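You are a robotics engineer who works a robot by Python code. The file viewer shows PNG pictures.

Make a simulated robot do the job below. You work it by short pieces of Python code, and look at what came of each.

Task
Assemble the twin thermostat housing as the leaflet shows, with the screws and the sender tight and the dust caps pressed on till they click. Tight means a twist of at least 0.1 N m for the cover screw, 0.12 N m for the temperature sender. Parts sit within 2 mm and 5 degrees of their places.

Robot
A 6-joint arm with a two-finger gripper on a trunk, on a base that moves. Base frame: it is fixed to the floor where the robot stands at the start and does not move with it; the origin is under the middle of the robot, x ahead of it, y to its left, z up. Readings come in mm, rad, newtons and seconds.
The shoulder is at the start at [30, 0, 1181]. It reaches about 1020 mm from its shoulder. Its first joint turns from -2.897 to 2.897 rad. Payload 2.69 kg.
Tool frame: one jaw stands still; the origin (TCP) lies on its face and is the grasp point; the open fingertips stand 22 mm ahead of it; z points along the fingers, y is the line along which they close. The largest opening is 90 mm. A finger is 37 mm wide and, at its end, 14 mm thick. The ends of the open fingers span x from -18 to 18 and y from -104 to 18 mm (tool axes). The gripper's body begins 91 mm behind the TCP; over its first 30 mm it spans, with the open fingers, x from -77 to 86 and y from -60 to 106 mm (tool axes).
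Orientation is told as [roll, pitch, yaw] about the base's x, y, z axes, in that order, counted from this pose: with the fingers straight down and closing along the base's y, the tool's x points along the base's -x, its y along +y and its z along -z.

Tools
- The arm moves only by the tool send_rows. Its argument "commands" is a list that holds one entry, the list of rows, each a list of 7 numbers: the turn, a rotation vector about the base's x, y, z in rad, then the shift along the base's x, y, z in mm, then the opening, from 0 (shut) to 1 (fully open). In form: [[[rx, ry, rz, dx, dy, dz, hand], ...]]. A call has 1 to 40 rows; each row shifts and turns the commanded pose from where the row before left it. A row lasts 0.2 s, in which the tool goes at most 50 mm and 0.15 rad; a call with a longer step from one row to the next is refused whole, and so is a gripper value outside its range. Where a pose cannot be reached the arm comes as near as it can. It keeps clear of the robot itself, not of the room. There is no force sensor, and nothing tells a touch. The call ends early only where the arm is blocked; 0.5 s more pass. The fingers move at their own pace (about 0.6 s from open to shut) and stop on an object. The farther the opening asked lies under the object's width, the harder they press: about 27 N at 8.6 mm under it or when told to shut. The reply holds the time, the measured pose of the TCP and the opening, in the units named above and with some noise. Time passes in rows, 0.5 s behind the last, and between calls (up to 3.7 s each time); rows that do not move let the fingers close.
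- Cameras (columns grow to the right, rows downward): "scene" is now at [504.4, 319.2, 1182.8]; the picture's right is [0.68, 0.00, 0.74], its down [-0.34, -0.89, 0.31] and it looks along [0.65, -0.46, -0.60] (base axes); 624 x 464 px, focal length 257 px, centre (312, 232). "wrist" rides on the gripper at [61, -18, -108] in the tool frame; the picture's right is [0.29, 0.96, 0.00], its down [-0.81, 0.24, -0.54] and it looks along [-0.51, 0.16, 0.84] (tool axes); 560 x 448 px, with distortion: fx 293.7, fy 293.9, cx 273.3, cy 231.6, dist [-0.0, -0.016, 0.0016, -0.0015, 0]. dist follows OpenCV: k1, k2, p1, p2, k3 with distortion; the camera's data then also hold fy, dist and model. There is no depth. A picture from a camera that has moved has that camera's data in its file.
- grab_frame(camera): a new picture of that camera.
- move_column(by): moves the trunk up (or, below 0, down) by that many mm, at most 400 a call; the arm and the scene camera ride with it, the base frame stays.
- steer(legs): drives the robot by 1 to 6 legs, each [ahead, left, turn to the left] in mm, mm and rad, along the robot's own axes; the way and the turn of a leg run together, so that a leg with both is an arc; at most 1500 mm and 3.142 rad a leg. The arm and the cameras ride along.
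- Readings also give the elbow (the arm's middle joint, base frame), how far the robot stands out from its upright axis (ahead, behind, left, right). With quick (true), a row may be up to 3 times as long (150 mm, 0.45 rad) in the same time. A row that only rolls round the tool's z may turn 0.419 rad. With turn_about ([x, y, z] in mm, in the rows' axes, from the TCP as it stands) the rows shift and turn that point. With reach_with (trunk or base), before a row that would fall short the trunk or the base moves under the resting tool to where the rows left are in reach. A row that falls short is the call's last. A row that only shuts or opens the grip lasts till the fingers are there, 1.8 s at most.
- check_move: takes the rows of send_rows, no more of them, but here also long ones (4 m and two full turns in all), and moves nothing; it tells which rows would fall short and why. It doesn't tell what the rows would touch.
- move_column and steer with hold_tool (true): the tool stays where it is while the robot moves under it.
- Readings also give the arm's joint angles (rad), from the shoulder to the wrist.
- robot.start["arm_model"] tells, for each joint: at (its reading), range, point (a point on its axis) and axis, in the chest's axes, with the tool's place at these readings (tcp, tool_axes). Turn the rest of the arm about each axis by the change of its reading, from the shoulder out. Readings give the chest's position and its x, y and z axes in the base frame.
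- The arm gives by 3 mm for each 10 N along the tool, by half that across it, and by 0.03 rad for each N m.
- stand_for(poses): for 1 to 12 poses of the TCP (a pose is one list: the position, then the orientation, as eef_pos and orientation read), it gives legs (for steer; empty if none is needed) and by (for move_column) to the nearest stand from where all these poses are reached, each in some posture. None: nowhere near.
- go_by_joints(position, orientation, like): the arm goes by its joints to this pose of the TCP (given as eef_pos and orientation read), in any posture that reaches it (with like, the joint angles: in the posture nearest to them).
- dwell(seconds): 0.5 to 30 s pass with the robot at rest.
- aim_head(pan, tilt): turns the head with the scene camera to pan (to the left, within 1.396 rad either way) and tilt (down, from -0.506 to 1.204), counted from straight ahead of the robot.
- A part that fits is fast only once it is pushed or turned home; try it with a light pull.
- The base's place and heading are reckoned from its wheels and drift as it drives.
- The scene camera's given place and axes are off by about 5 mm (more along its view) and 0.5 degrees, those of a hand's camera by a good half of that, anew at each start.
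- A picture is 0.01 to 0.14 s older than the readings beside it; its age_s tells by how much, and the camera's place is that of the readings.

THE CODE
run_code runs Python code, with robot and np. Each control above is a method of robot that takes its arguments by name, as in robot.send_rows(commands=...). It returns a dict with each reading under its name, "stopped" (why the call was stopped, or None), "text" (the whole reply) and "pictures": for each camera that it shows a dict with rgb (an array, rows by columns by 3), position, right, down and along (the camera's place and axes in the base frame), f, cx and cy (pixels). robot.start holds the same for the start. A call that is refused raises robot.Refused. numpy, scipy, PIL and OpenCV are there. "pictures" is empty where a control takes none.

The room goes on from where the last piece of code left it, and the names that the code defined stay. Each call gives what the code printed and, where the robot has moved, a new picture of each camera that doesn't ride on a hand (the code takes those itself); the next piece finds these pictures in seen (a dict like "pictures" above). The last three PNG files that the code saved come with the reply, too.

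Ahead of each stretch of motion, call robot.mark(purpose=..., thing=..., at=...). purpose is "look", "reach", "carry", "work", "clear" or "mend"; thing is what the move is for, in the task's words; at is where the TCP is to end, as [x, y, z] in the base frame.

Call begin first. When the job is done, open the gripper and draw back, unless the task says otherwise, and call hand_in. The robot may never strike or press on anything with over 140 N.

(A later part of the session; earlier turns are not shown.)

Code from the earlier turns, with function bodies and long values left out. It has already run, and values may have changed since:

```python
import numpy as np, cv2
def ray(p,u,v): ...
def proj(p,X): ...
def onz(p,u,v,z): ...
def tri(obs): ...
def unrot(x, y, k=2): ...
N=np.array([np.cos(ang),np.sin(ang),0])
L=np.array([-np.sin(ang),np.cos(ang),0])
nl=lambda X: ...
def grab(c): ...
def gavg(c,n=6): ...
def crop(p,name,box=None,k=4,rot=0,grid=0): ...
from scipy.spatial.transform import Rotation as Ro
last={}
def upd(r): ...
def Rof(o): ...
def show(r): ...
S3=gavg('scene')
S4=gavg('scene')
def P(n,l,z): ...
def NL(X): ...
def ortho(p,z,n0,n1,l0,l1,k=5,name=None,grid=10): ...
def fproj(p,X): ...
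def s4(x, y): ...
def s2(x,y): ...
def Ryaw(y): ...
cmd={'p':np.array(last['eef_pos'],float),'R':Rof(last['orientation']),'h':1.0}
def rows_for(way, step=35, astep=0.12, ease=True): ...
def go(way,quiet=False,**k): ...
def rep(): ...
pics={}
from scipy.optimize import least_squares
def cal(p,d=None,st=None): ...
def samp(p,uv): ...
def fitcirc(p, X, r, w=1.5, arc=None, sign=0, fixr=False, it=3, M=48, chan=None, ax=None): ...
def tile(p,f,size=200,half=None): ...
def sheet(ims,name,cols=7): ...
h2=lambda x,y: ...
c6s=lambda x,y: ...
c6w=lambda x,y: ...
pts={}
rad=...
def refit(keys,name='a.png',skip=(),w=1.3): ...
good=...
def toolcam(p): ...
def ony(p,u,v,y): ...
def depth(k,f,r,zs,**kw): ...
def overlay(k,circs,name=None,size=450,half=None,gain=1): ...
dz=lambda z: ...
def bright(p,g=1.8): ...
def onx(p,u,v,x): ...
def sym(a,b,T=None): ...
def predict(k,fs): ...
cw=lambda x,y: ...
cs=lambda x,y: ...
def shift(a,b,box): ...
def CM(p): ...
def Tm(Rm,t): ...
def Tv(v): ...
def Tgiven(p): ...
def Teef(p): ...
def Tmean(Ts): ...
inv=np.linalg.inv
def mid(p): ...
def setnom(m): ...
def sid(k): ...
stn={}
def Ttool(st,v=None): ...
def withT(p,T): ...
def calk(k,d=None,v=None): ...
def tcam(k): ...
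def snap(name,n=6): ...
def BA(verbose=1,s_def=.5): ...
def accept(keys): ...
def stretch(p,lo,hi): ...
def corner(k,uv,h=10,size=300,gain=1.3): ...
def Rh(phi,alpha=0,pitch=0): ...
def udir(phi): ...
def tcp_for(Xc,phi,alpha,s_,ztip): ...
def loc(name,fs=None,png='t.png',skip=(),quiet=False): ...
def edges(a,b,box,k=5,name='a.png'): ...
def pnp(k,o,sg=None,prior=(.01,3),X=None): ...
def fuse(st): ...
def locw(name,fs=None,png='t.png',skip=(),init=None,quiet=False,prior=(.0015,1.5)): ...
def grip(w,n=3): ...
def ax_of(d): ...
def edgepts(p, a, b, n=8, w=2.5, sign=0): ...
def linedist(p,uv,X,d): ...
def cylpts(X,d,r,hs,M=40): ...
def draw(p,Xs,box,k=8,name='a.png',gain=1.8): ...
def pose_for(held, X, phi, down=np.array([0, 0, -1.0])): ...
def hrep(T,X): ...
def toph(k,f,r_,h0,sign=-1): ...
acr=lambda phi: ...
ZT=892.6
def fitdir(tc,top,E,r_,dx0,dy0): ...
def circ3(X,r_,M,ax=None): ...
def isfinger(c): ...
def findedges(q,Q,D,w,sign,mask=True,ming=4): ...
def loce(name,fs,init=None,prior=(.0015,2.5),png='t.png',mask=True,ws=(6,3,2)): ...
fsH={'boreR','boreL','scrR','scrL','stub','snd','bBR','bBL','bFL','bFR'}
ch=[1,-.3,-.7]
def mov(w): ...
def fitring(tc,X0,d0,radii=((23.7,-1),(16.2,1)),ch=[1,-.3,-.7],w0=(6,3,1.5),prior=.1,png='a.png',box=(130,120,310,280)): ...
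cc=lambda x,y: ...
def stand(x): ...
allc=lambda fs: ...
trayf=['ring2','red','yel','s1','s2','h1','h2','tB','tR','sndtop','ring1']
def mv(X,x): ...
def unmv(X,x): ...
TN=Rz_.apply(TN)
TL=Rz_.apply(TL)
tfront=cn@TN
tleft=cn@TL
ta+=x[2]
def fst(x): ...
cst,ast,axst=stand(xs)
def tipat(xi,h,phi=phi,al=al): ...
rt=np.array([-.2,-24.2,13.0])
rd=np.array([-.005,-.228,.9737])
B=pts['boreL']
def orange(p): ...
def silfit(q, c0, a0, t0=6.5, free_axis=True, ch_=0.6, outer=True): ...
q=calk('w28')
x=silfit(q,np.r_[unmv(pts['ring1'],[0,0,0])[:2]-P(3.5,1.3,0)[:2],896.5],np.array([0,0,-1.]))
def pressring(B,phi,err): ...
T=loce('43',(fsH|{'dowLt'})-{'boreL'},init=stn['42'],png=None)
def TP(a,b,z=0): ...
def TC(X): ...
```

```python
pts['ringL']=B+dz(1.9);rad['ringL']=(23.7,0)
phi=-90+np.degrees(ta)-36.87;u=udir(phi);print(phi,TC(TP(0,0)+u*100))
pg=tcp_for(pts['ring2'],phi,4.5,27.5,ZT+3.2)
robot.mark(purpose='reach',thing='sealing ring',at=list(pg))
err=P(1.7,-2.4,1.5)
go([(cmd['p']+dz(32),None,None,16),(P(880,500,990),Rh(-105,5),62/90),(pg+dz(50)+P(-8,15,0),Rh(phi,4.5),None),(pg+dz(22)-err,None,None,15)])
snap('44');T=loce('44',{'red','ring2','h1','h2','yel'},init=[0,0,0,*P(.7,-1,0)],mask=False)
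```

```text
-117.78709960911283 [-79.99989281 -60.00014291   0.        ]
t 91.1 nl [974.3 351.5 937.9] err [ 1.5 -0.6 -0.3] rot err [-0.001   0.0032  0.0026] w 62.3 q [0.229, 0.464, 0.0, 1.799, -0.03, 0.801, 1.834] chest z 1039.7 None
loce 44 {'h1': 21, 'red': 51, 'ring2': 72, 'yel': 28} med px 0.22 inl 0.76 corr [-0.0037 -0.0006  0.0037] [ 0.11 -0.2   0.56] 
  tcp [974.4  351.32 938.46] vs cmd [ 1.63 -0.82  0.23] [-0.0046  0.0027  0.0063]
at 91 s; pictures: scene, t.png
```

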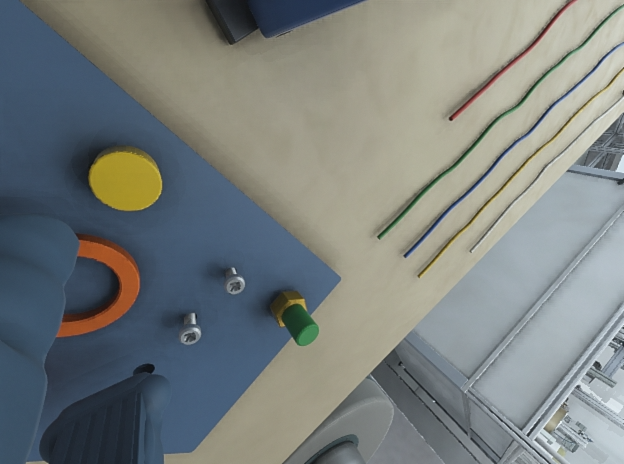

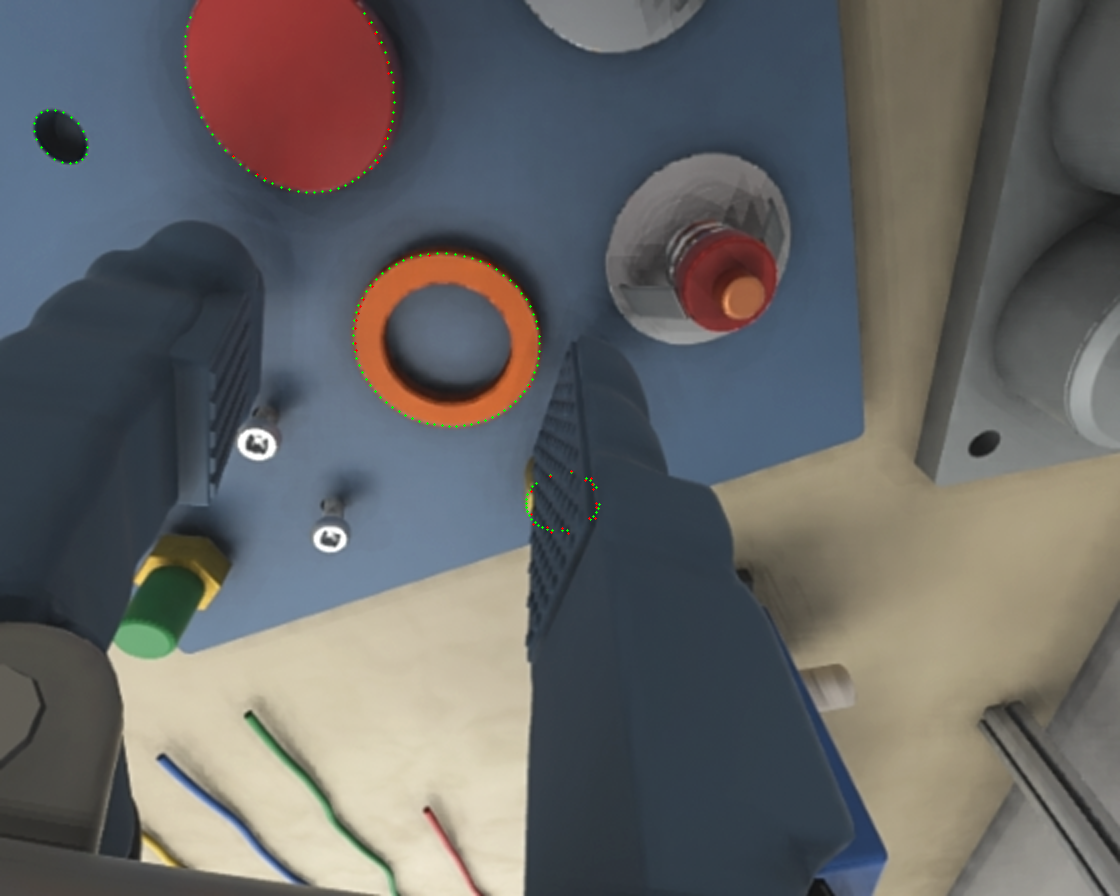

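```python
err=T[:3,3]-cmd['p']
X1=TP(83,57.4,pts['ring2'][2]);err1=P(1.7,-1.8,1.0)
robot.mark(purpose='work',thing='sealing ring',at=list(tcp_for(X1,phi,4.5,25.6,ZT+3)))
go([(pg-err,None,None,7),(tcp_for(X1,phi,4.5,25.6,ZT+3)-err1,None,None,9)],ease=False)
snap('45');T=loce('45',{'red','h1'},init=[0,0,0,*P(.7,-1,0)],mask=False,png=None)
q=calk('w45');F=fitcirc(q,X1,16.2,w=4,sign=1,chan=ch);F=fitcirc(q,F['X'],16.2,w=1.5,sign=1,chan=ch);Xr=F['X']
print('ring',TC(Xr).round(1),'r',F['r'],'ring in tool',(inv(T)@[*Xr,1])[:3].round(2),'tip h',((T@[0,0,22,1])[2]-ZT).round(2))
edgeT=lambda:np.array([TP(0,t,ZT) for t in np.arange(0,181,4)]+[TP(t,0,ZT) for t in np.arange(0,240,4)])
draw(q,[circ3(Xr,16.2,40)[0],edgeT(),allc(['red','s1','s2','tR','tB','cvdR','bBR'])],(0,0,560,448),2,'a.png',1.2);
```

```text
t 94.0 nl [905.8 385.7 917.6] err [ 1.4 -1.9  1.1] rot err [-0.001   0.0032  0.0026] w 62.3 q [0.19, 0.351, 0.0, 2.058, -0.04, 0.658, 1.883] chest z 1039.7 None
loce 45 {'h1': 21, 'red': 72} med px 0.25 inl 0.78 corr [ 0.     -0.0004 -0.0002] [ 1.09 -1.22  0.38] 
  tcp [906.86 384.49 917.98] vs cmd [ 2.54 -3.14  1.45] [-0.001   0.0028  0.0024]
ring [ 85.4  57.1 899.9] r 16.265002976200137 ring in tool [  2.61 -24.85  16.18] tip h 3.45
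at 94 s; pictures: scene, a.png
```

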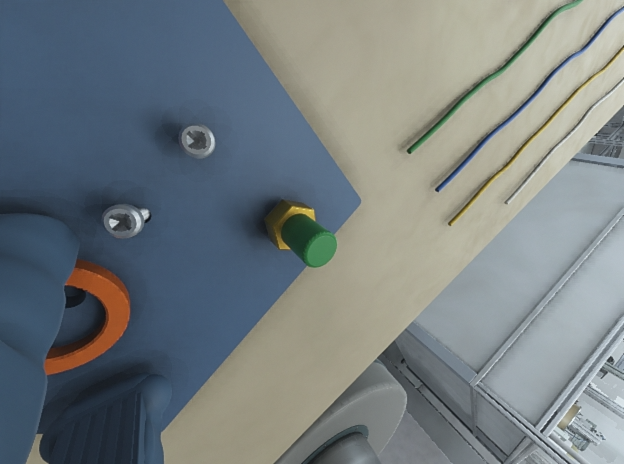

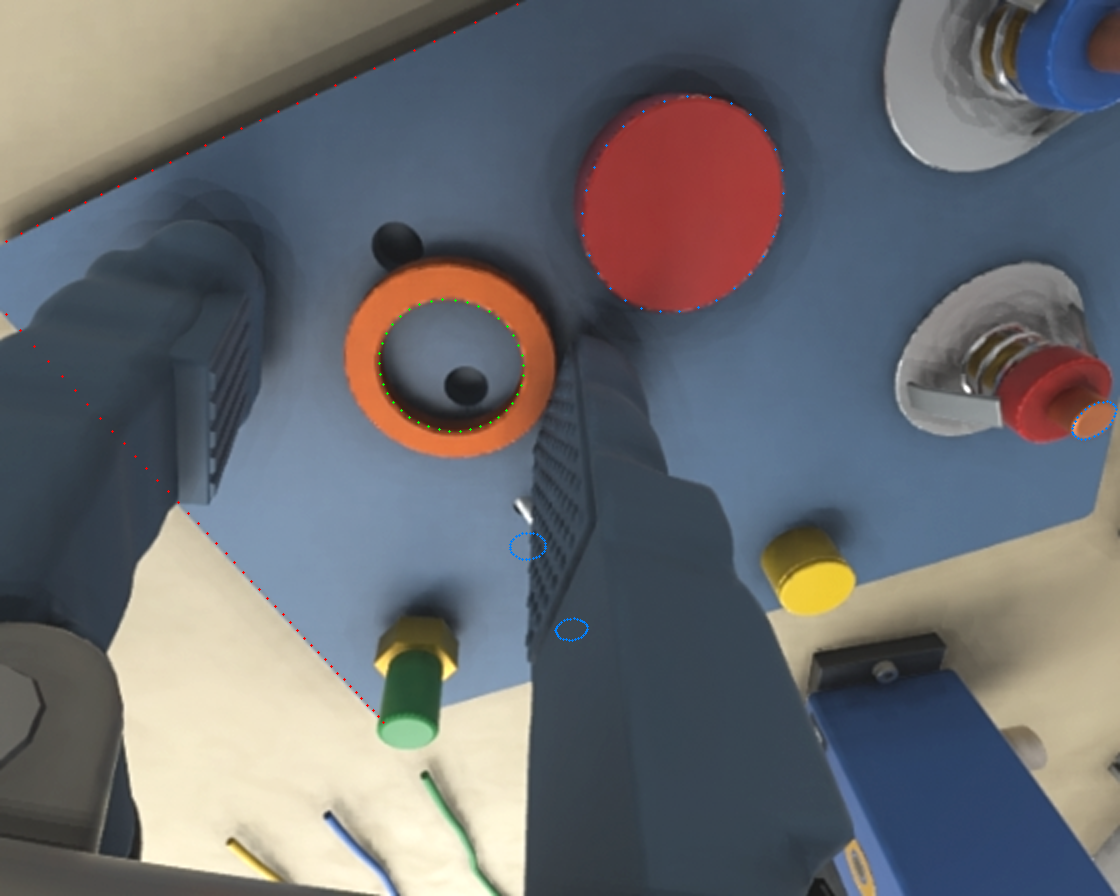

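```python
err=P(2.5,-2.7,1.7);z_=pts['ring2'][2];pf=-90+np.degrees(ta)
def wp(a,b,phi,al,s_,h,st=8): return (tcp_for(TP(a,b,z_),phi,al,s_,ZT+h)-err,Rh(phi,al),None,st)
robot.mark(purpose='work',thing='sealing ring',at=list(tcp_for(TP(21,49,z_),pf,13.3,25.9,ZT+3.8)))
go([wp(73,50,-109,4.5,25.3,3.3),wp(60,46,-95,4.5,25.3,3.3),wp(47,45,pf,4.5,25.3,3.3),wp(34,45,pf,5.5,25.3,3.3),wp(21,45,pf,13.3,25.9,3.6,4.5)],ease=False)
snap('46');T=loce('46',{'red','h1','h2'},init=[0,0,0,*P(.7,-1,0)],mask=False,png=None)
q=calk('w46');F=fitcirc(q,TP(21,46,z_),16.2,w=5,sign=1,chan=ch);F=fitcirc(q,F['X'],16.2,w=1.5,sign=1,chan=ch);Xr=F['X']
print('ring',TC(Xr).round(1),'r',F['r'],'ring in tool',(inv(T)@[*Xr,1])[:3].round(2),'tip h',((T@[0,0,22,1])[2]-ZT).round(2),'capsule bottom h',((T@[0,*mov(46)[2],1])[2]-ZT-11.4).round(2))
draw(q,[circ3(Xr,16.2,40)[0],edgeT(),allc(['red','s1','s2','tR','tB','cvdR','bBR'])],(0,0,560,448),2,'a.png',1.2);
```

```text
t 97.2 nl [839.6 404.9 916.7] err [-0.2 -0.5  0.8] rot err [-0.0025  0.0036  0.0041] w 62.3 q [0.244, 0.173, 0.0, 2.354, 0.223, 0.412, 0.958] chest z 1039.5 None
loce 46 {'h1': 21, 'red': 72} med px 0.20 inl 0.90 corr [ 0.001   0.01   -0.0003] [ 2.18 -0.63  3.24] 
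  tcp [841.77 404.24 919.94] vs cmd [ 1.98 -1.16  4.03] [-0.0014  0.0135  0.0038]
ring [ 21.   41.4 899.9] r 16.549645038980476 ring in tool [  2.19 -24.41  15.06] tip h 5.87 capsule bottom h -2.71
at 97 s; pictures: scene, a.png
```

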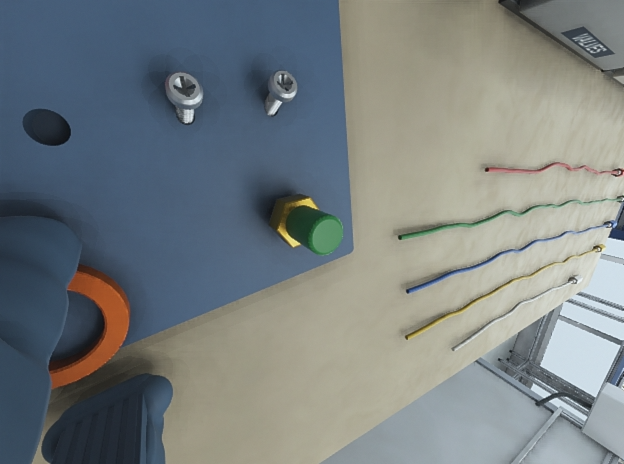

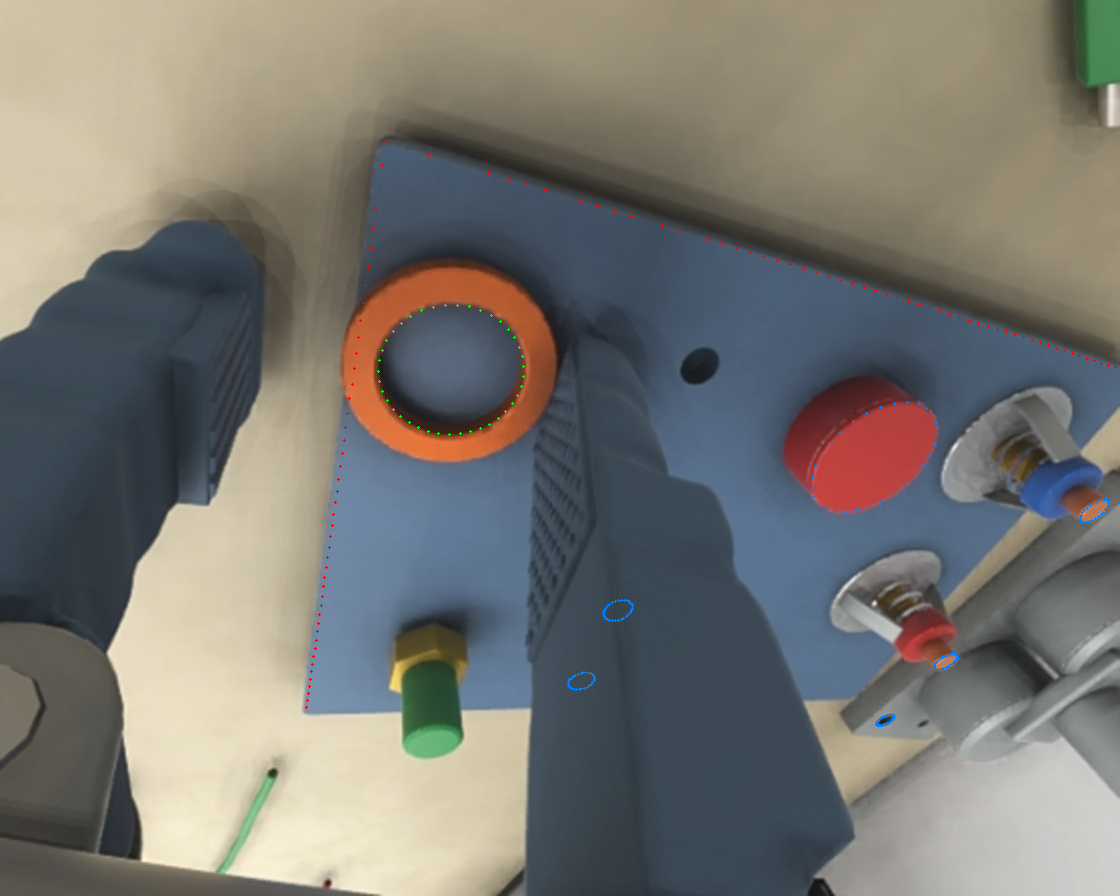

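```python
x_,d_=fitring(tcam('w46'),np.array([2.5,-24.5,13]),np.array([0,-.23,.973]),png=None)
if abs(x_[2]-12.9)<1.0:
    go([(cmd['p'],None,53/90)],ease=False,quiet=True);grip(43,1)
    snap('47',10);rt,rd=fitring(tcam('w47'),x_,d_)
```

```text
ring [  3.13 -24.29  13.13] [-0.012 -0.225  0.974] sd [0.078 0.033 0.175 0.005 0.005] med 0.1450143640685115 146
t 98.9 nl [839.9 404.5 918. ] err [ 0.1 -0.9  2.1] rot err [-0.0031 -0.0004  0.0021] w 46.0 q [0.246, 0.173, 0.0, 2.358, 0.236, 0.403, 0.946] chest z 1039.5 None
ring [  3.01 -24.02  11.93] [-0.018 -0.226  0.974] sd [0.072 0.033 0.159 0.005 0.005] med 0.1383514620504039 146
at 99 s; pictures: scene, a.png
```

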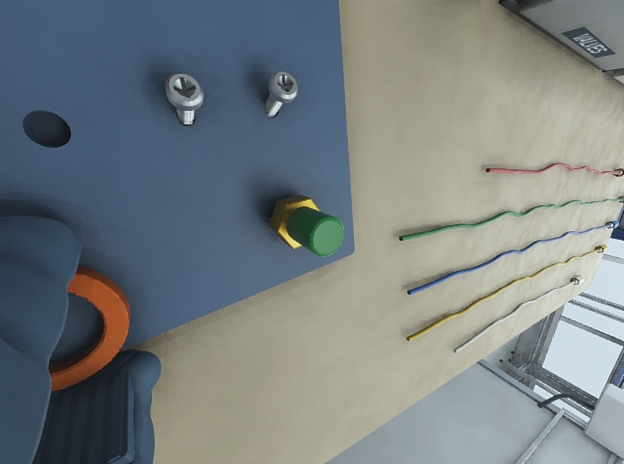

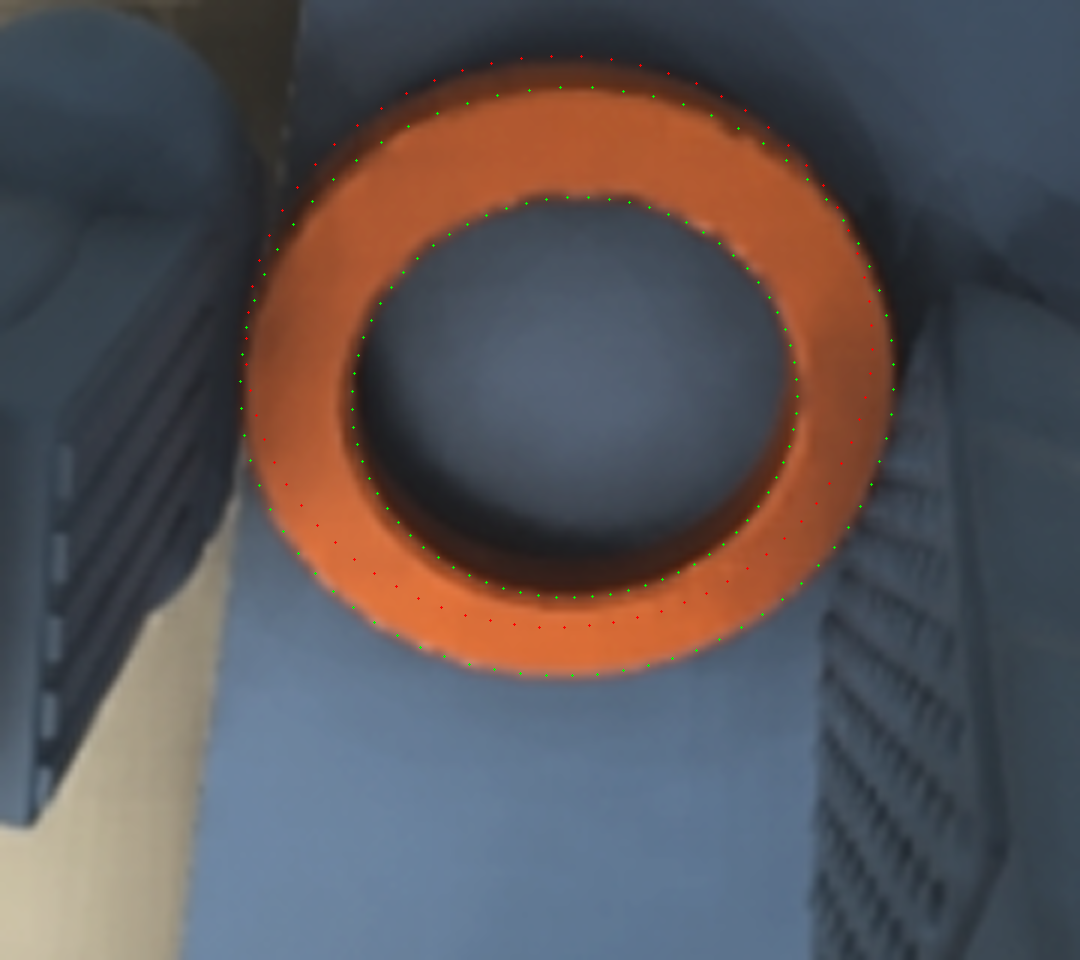

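```python
B=pts['boreR'];robot.mark(purpose='carry',thing='sealing ring',at=list(B+dz(22)+25*N))
rd=np.array([-.004,-.226,.974]);rt=rt+[-.15,0,.05];held={'X':rt+7*rd,'d':rd}
phi=-90;u=udir(phi);beta=np.radians(9);dn=-np.cos(beta)*dz(1)+np.sin(beta)*u
pp,Rp=pose_for(held,B+dz(8.5)+2.3*u,phi,dn);err=P(1.8,-2.4,1.6)
go([(cmd['p']+dz(9),None,None,4.5),(cmd['p']+dz(50)+12*L,None,None,21),(P(843,490,990),Rp,None),(pp-err+dz(28)-20*L,Rp,None),(pp-err,None,None,10)],ease=False)
fsR=(fsH|{'dowLt','dowRt'})-{'boreL','boreR'}
snap('48');T=loce('48',fsR,init=stn['40']);e=hrep(T,B);x_,d_=fitring(tcam('w48'),rt,rd,png=None)
```

```text
t 103.0 nl [845.5 611.1 959.4] err [ 2.6 -2.   1.3] rot err [-0.0029  0.004  -0.0009] w 46.0 q [-0.318, 0.18, 0.0, 2.169, -0.03, 0.724, 1.902] chest z 1041.0 None
loce 48 {'dowRt': 17, 'scrR': 20, 'stub': 22} med px 0.15 inl 0.93 corr [-0.0001  0.0057 -0.0004] [ 0.38 -0.79  0.41] 
  tcp [845.84 610.29 959.81] vs cmd [ 2.96 -2.83  1.67] [-0.003   0.0097 -0.0013]
held point - target [-1.31 -0.51  8.76] axis [-0.165 -0.006 -0.986]
ring [  2.93 -24.05  12.38] [-0.018 -0.221  0.975] sd [0.074 0.031 0.169 0.005 0.005] med 0.17088768149477163 141
at 103 s; pictures: scene, t.png
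```

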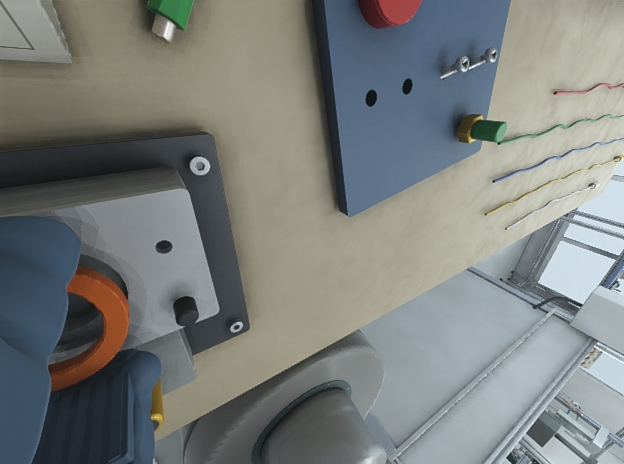

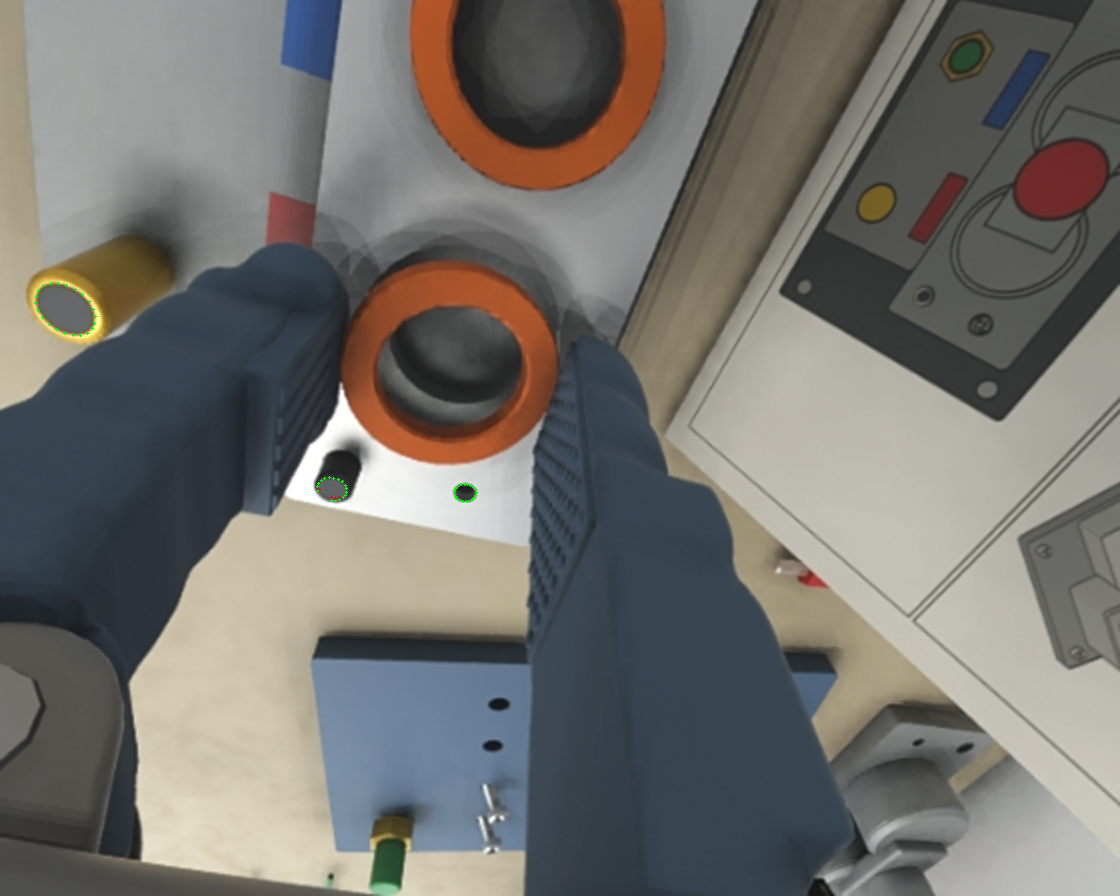

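```python
def loce(name,fs,init=None,prior=(.0015,2.5),png='t.png',mask=True,ws=(6,3,2),lines=()):
    k='w'+name
    if init is not None or name not in stn: stn[name]=np.zeros(6) if init is None else np.array(init,float)
    for w in ws:
        q=calk(k);Qs=[];Es=[];Ns=[];cnt={};Sg=[]
        items=[(f,*circ3(pts[f],rad[f][0],int(np.clip(rad[f][0]*4,20,60))),rad[f][1]) for f in sorted(fs)]+list(lines)
        for f,Q,D,sg in items:
            E,nn,ok=findedges(q,Q,D,w,sg,mask)
            if ok.sum()<.25*len(Q): continue
            Qs.append(Q[ok]);Es.append(E[ok]);Ns.append(nn[ok]);cnt[f]=int(ok.sum());Sg.append(np.full(ok.sum(),.5 if (f in good or f[0]=='_') else .9))
        Qa,Ea,Na=map(np.vstack,(Qs,Es,Ns));Sg=np.concatenate(Sg);c=.5 if w<4 else 1.5
        raw=lambda v:((fproj(calk(k,None,v),Qa)-Ea)*Na).sum(1)
        def res(v):
            r_=raw(v);return np.r_[np.sign(r_)*c*np.sqrt(np.log1p((r_/c)**2))/Sg,v/np.r_[[prior[0]]*3,[prior[1]]*3]]
        so=least_squares(res,stn[name],x_scale=np.r_[[.001]*3,[.3]*3]);stn[name]=so.x
    T=Ttool(name);rr=np.abs(raw(so.x))
    print('loce',name,cnt,'med px %.2f inl %.2f'%(np.median(rr),(rr<.6).mean()),'corr',so.x[:3].round(4),NL(so.x[3:]).round(2),'\n  tcp',NL(T[:3,3]).round(2),'vs cmd',(NL(T[:3,3])-NL(cmd['p'])).round(2),Ro.from_matrix(T[:3,:3]@cmd['R'].T).as_rotvec().round(4))
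    if png: draw(calk(k),[Qa,Ea[rr>.6]],(0,0,560,448),2,png,1.1)
    return T
fsR=fsR|{'ringL'}
T=loce('48',fsR,init=stn['40'],png=None);rt=np.array([2.85,-24.05,12.15]);held={'X':rt+7*rd,'d':rd};e=hrep(T,B)
p0=cmd['p']-e
go([(p0+P(-1.6,0,3.0),None,None,2.7),(p0+P(.1,0,2.2),None,None,1.1),(p0+P(.2,0,1.6),None,None,1)],ease=False)
snap('49');T=loce('49',fsR,init=stn['48'],png=None);e=hrep(T,B)
print('tip h',((T@[0,0,22,1])[2]-B[2]).round(2),'capsule bottom h',((T@[0,*mov(last['width'])[2],1])[2]-B[2]-11.4).round(2))
fitring(tcam('w49'),rt,rd);
```

```text
loce 48 {'dowRt': 16, 'ringL': 36, 'scrR': 20, 'stub': 22} med px 0.23 inl 0.91 corr [0.0004 0.001  0.0002] [ 0.18 -0.89  0.58] 
  tcp [845.64 610.19 959.98] vs cmd [ 2.76 -2.93  1.84] [-0.0025  0.005  -0.0007]
held point - target [-1.44 -0.6   8.65] axis [-0.16  -0.004 -0.987]
t 104.3 nl [845.3 611.5 952.4] err [ 0.8 -2.3  1.3] rot err [-0.0029  0.004  -0.0009] w 46.0 q [-0.319, 0.195, 0.0, 2.175, -0.031, 0.705, 1.904] chest z 1041.0 None
loce 49 {'dowRt': 16, 'ringL': 35, 'scrR': 20, 'stub': 18} med px 0.17 inl 0.91 corr [0.0003 0.0008 0.0001] [ 1.07 -0.69 -0.16] 
  tcp [846.4  610.77 952.24] vs cmd [ 1.88 -2.95  1.15] [-0.0025  0.0049 -0.0008]
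held point - target [-0.67 -0.02  0.91] axis [-0.16  -0.004 -0.987]
tip h -0.39 capsule bottom h 0.08
ring [  2.85 -24.06  12.47] [-0.015 -0.218  0.976] sd [0.077 0.032 0.181 0.005 0.005] med 0.17370116752376652 146
at 104 s; pictures: scene, a.png
```

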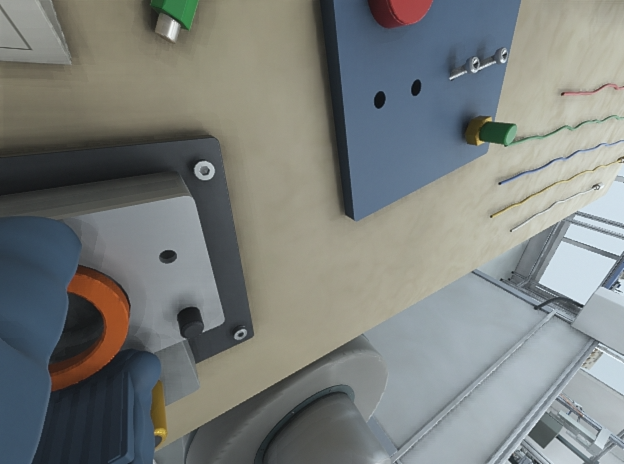

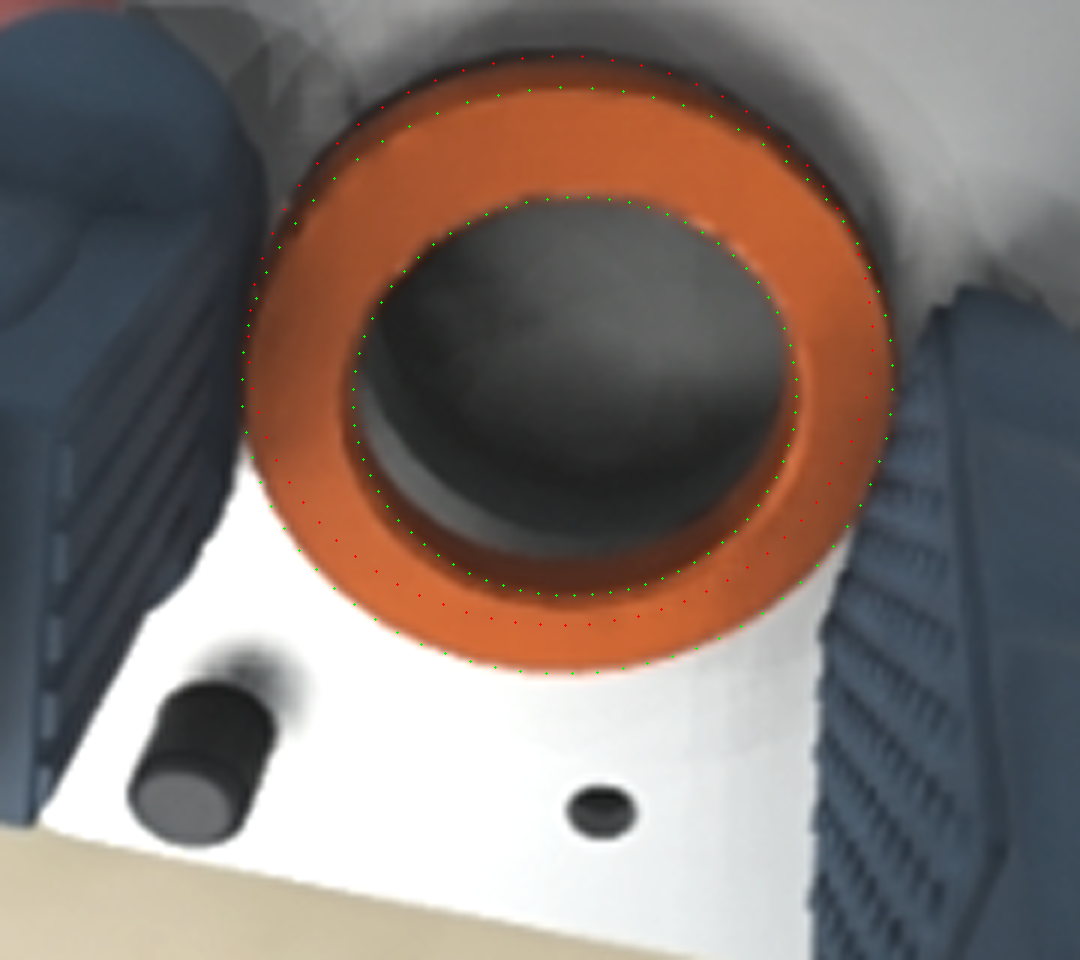

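```python
go([(cmd['p']+P(1.0,0,.4),None,None)],ease=False,quiet=True);grip(53,1)
snap('50');T=loce('50',fsR,init=stn['49'],png=None)
X0=(inv(T)@[*(B+dz(2)),1])[:3];d0=T[:3,:3].T@[0,0,-1.]
x_,d_=fitring(tcam('w50'),X0,d0);print('ring top - bore',NL((T@[*x_,1])[:3]-B).round(2),'axis',NL(T[:3,:3]@d_).round(3))
```

```text
t 105.4 nl [846.3 611.  952.4] err [ 0.8 -2.7  0.9] rot err [-0.0032  0.0062  0.0011] w 53.4 q [-0.319, 0.197, 0.0, 2.171, -0.031, 0.707, 1.904] chest z 1041.0 None
loce 50 {'dowRt': 16, 'ringL': 35, 'scrR': 20, 'stub': 12} med px 0.18 inl 0.90 corr [ 0.0001  0.0006 -0.0008] [ 0.99 -0.21 -0.26] 
  tcp [847.3  610.83 952.14] vs cmd [ 1.79 -2.88  0.65] [-0.0031  0.0068  0.0003]
ring [  2.84 -26.12  17.99] [-0.025 -0.06   0.998] sd [0.066 0.028 0.159 0.006 0.005] med 0.16645756926354432 146
ring top - bore [-0.36  0.01  1.8 ] axis [ 0.006 -0.026 -1.   ]
at 105 s; pictures: scene, a.png
```

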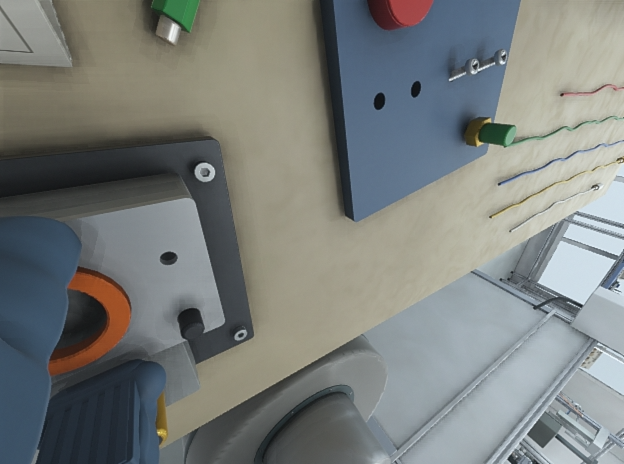

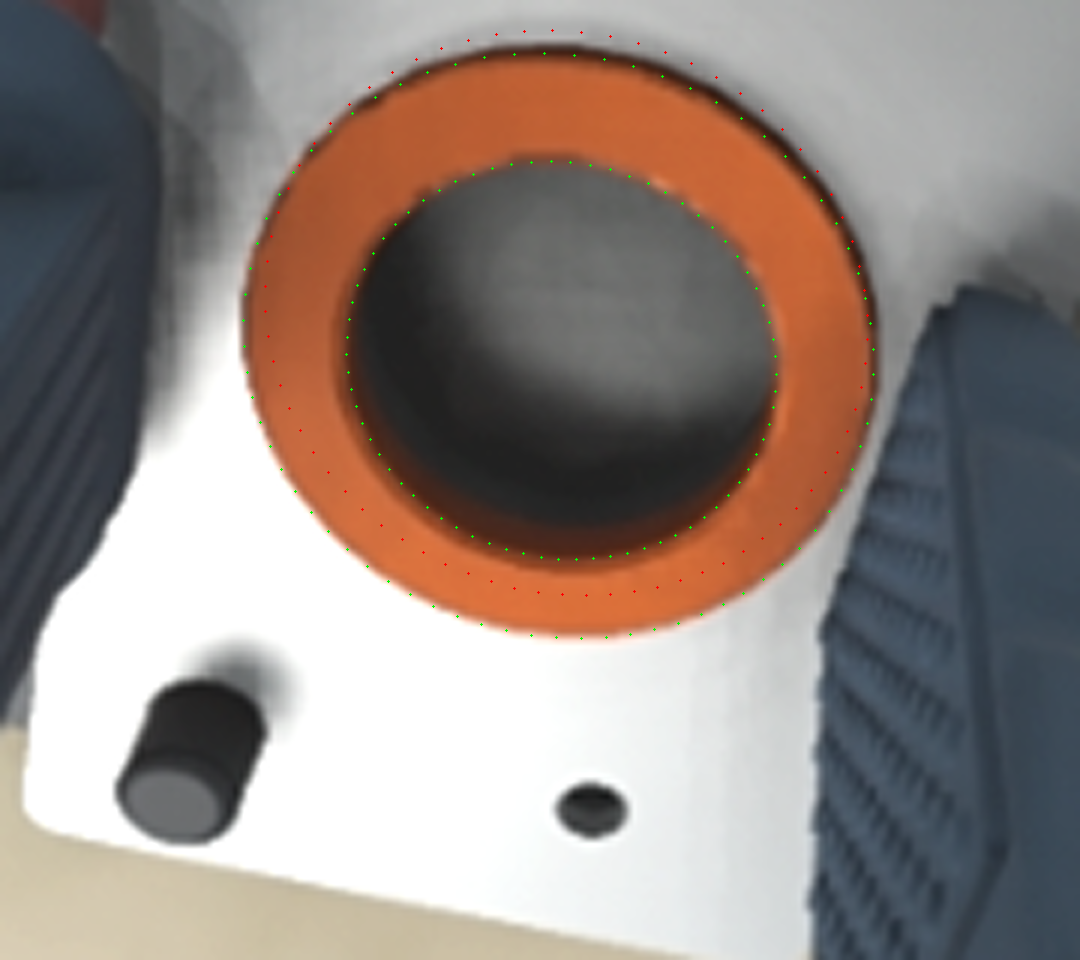

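```python
pressring(B,-90,P(1.8,-2.8,1.3))
snap('51');T=loce('51',fsR,init=stn['49'],png=None)
print('tip h',((T@[0,0,22,1])[2]-B[2]).round(2))
pts['ringR']=B+dz(1.9);rad['ringR']=(23.7,0)
crop(bright(S4,1.3),'a.png',(355,195,452,270),k=12,rot=1)
crop(bright(S3,1.5),'b.png',(360,405,420,464),k=14,rot=1)
ims=[]
for k,f in [('w44','tR'),('w45','tR'),('w46','tR'),('w20','tR'),('w9','tB'),('w46','tB'),('s8','tB'),('w7','tB')]:
    ims.append(corner(k,fproj(calk(k),(pts[f] if int(k[1:])>33 else pts[f]-P(3.5,1.3,0))-dz(20))[0],h=65,size=380,gain=1.2))
sheet(ims,'c.png',4)
```

```text
t 107.2 nl [840.1 614.7 954.3] err [ 1.8 -1.8  4. ] rot err [-0.0039 -0.0022 -0.0014] w 28.2 q [-0.344, 0.159, 0.0, 2.222, -0.075, 0.641, 1.963] chest z 1041.1 None
loce 51 {'dowRt': 9, 'ringL': 39, 'scrR': 20, 'stub': 22} med px 0.25 inl 0.81 corr [0.0005 0.0012 0.0004] [ 0.76 -0.63  0.84] 
  tcp [840.82 614.03 955.14] vs cmd [ 2.6  -2.41  4.83] [-0.0034 -0.001  -0.001 ]
tip h 2.63
at 107 s; pictures: scene, a.png, b.png, c.png
```

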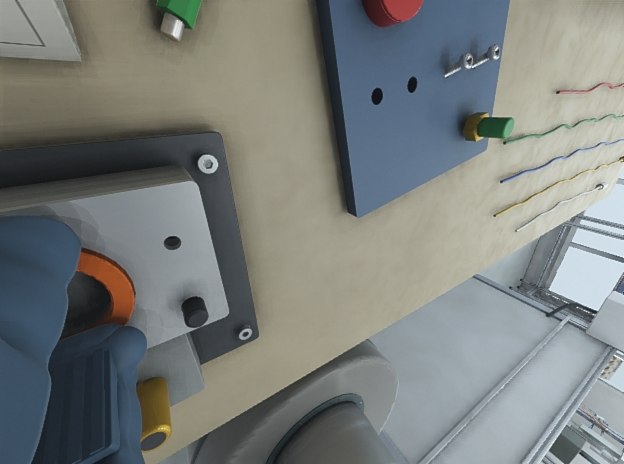

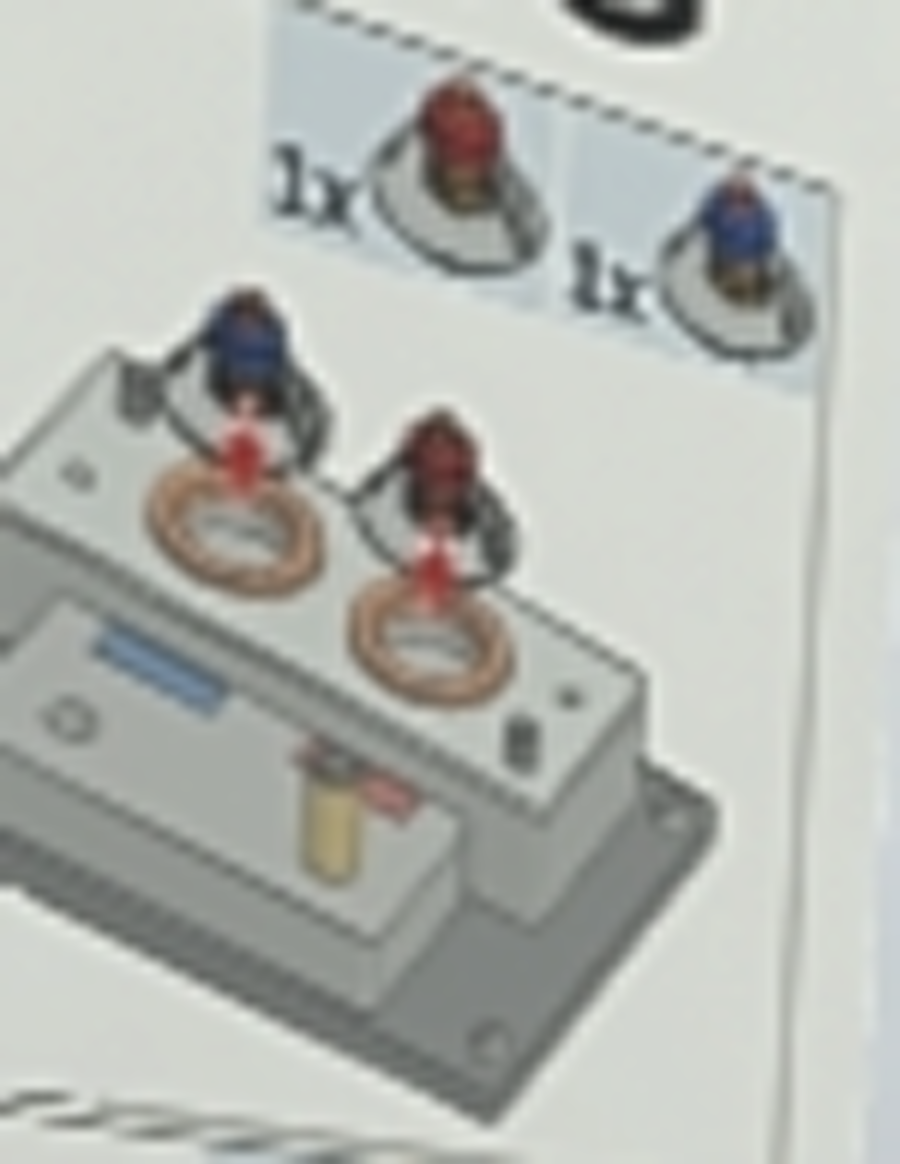

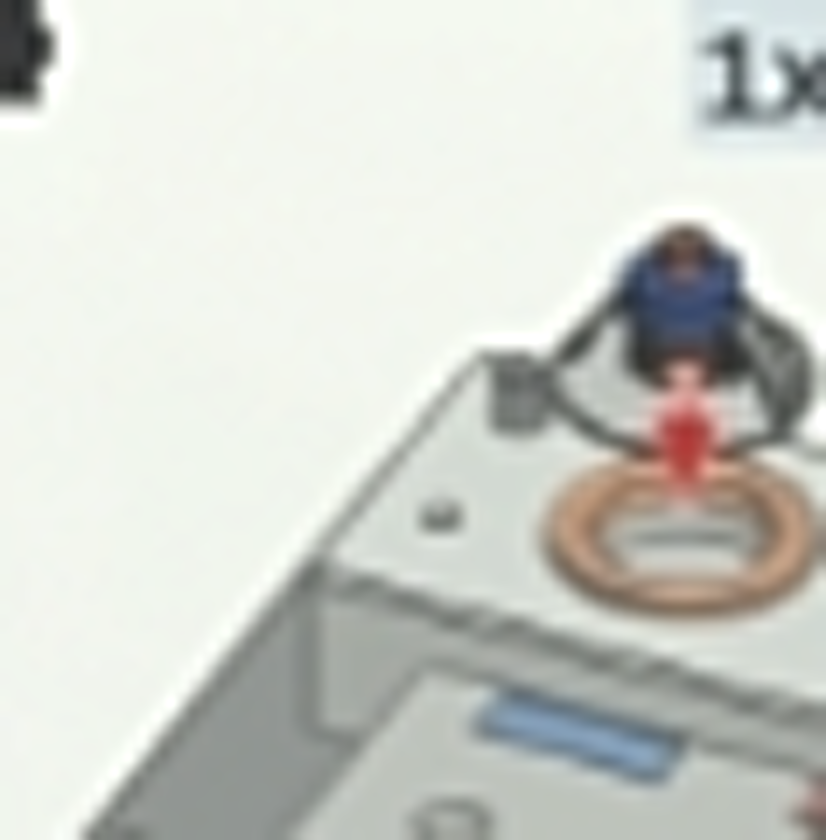

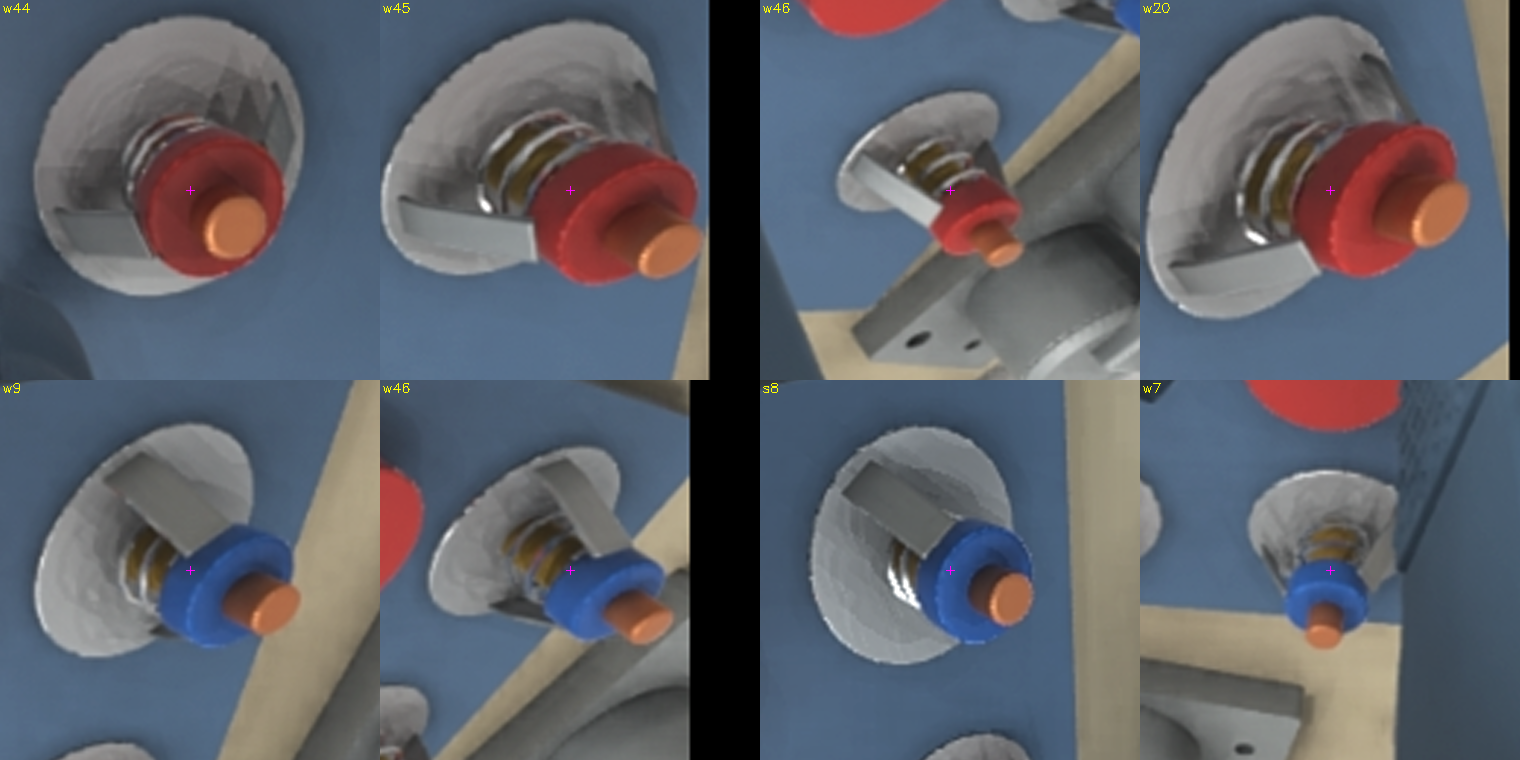

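```python
def old(X): return np.array(X)-P(3.51,1.29,0)
def scanc(ks,X,zs,rs,arc=None):
    best=[]
    for z in zs:
        for r_ in rs:
            sc=0
            for k in ks:
                q=calk(k);Xc=(X if int(k[1:])>33 else old(X)).copy();Xc[2]=z
                Q,D=circ3(Xc,r_,60);c1=samp(q,fproj(q,Q+.35*D));c2=samp(q,fproj(q,Q-.35*D));sc+=np.median(np.linalg.norm(c1-c2,axis=1))
            best.append((round(sc/len(ks),1),z,r_))
    return sorted(best)[-3:]
print('flange R',scanc(['w44','w45','w20','s7','s8','w9'],pts['tR'],np.arange(892,898,.5),np.arange(21,25,.25)))
print('flange B',scanc(['w46','s7','s8','w9','w13'],pts['tB'],np.arange(892,898,.5),np.arange(21,25,.25)))
print('collar R',scanc(['w44','w45','w20','s7','s8','w9'],pts['tR'],np.arange(915,923,.5),np.arange(9,12,.25)))
print('collar B',scanc(['w46','s7','s8','w9','w13'],pts['tB'],np.arange(915,923,.5),np.arange(9,12,.25)))
def tv(k,f,z):
    X=pts[f] if int(k[1:])>33 else old(pts[f]);n_,l_,_=NL(X);n_=round(n_);l_=round(l_)
    im=ortho(calk(k),z,n_-28,n_+28,l_-28,l_+28,k=7,grid=0);c=(int((l_+28-NL(X)[1])*7),int((n_+28-NL(X)[0])*7))
    cv2.drawMarker(im,c,(255,0,255),0,10);cv2.circle(im,c,23*7,(0,255,0),1);cv2.putText(im,k+f,(2,12),0,.45,(255,255,0),1);return im
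sheet([tv(k,f,895) for k,f in[('w44','tR'),('w45','tR'),('w20','tR'),('s8','tR'),('w9','tB'),('w46','tB'),('s8','tB'),('s7','tB')]],'a.png',4)
```

```text
flange R [(np.float32(45.5), np.float64(895.0), np.float64(23.75)), (np.float32(49.0), np.float64(894.5), np.float64(23.5)), (np.float32(54.7), np.float64(895.0), np.float64(23.5))]
flange B [(np.float32(49.4), np.float64(894.5), np.float64(23.75)), (np.float32(54.3), np.float64(895.0), np.float64(23.5)), (np.float32(55.5), np.float64(894.5), np.float64(23.5))]
collar R [(np.float32(25.7), np.float64(919.0), np.float64(10.25)), (np.float32(26.0), np.float64(919.0), np.float64(10.75)), (np.float32(27.9), np.float64(919.0), np.float64(10.5))]
collar B [(np.float32(19.0), np.float64(919.5), np.float64(10.75)), (np.float32(20.0), np.float64(919.0), np.float64(10.25)), (np.float32(20.5), np.float64(919.0), np.float64(10.5))]
at 107 s; pictures: a.png
```

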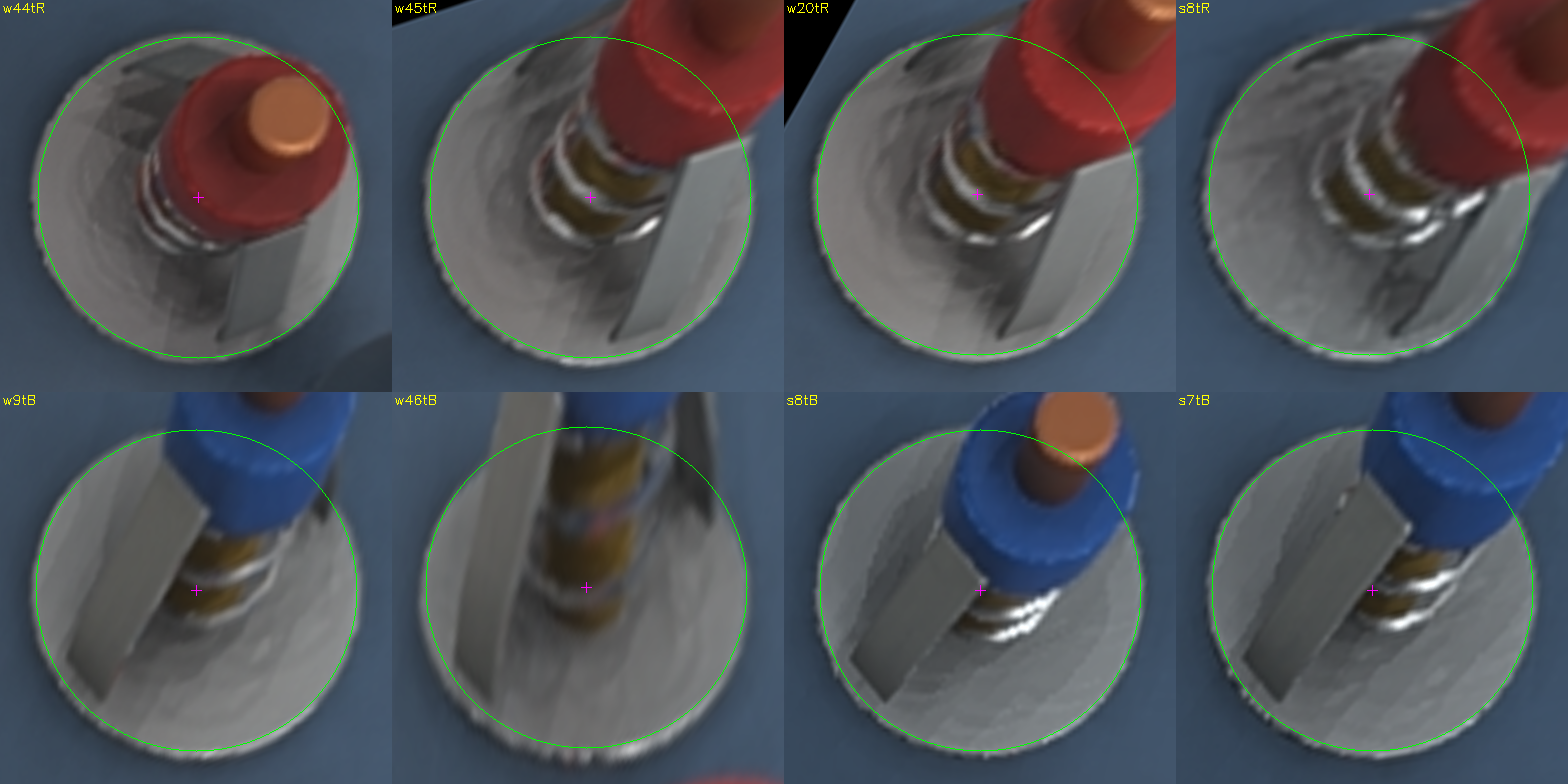

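```python
for f in 'BR':
    pts['f'+f]=np.r_[pts['t'+f][:2],894.8];rad['f'+f]=(23.5,-1);pts['c'+f]=np.r_[pts['t'+f][:2],919.2];rad['c'+f]=(10.5,0)
phi=-50.6;pg=tcp_for(pts['tB'],phi,0,12.6,898.3)
robot.mark(purpose='reach',thing='blue thermostat',at=list(pg))
err=P(1.7,-1.5,.7)
go([(cmd['p']+dz(32),None,None,16),(P(900,490,1000),Rh(-72,3),34/90),(pg+dz(65)+P(-12,4,0),Rh(phi,0),None),(pg+dz(34)-udir(phi)*1.5-err,None,None,16)])
snap('52');T=loce('52',{'red','fB','fR','tB','h1','h2'},init=[0,0,0,*P(.7,-1,0)],mask=False)
```

```text
t 111.3 nl [1016.7  448.5  954.7] err [ 0.4 -1.2  1.1] rot err [-0.0009  0.005  -0.0011] w 33.7 q [0.056, 0.541, 0.0, 1.614, -0.002, 0.988, 0.817] chest z 1040.7 None
loce 52 {'fB': 59, 'fR': 23, 'h2': 18, 'red': 60, 'tB': 20} med px 0.31 inl 0.76 corr [ 0.0002 -0.0004 -0.0005] [ 3.52 -0.63 -0.21] 
  tcp [1020.18  447.82  954.49] vs cmd [ 3.9  -1.86  0.89] [-0.0006  0.0046 -0.0015]
at 111 s; pictures: scene, t.png
```

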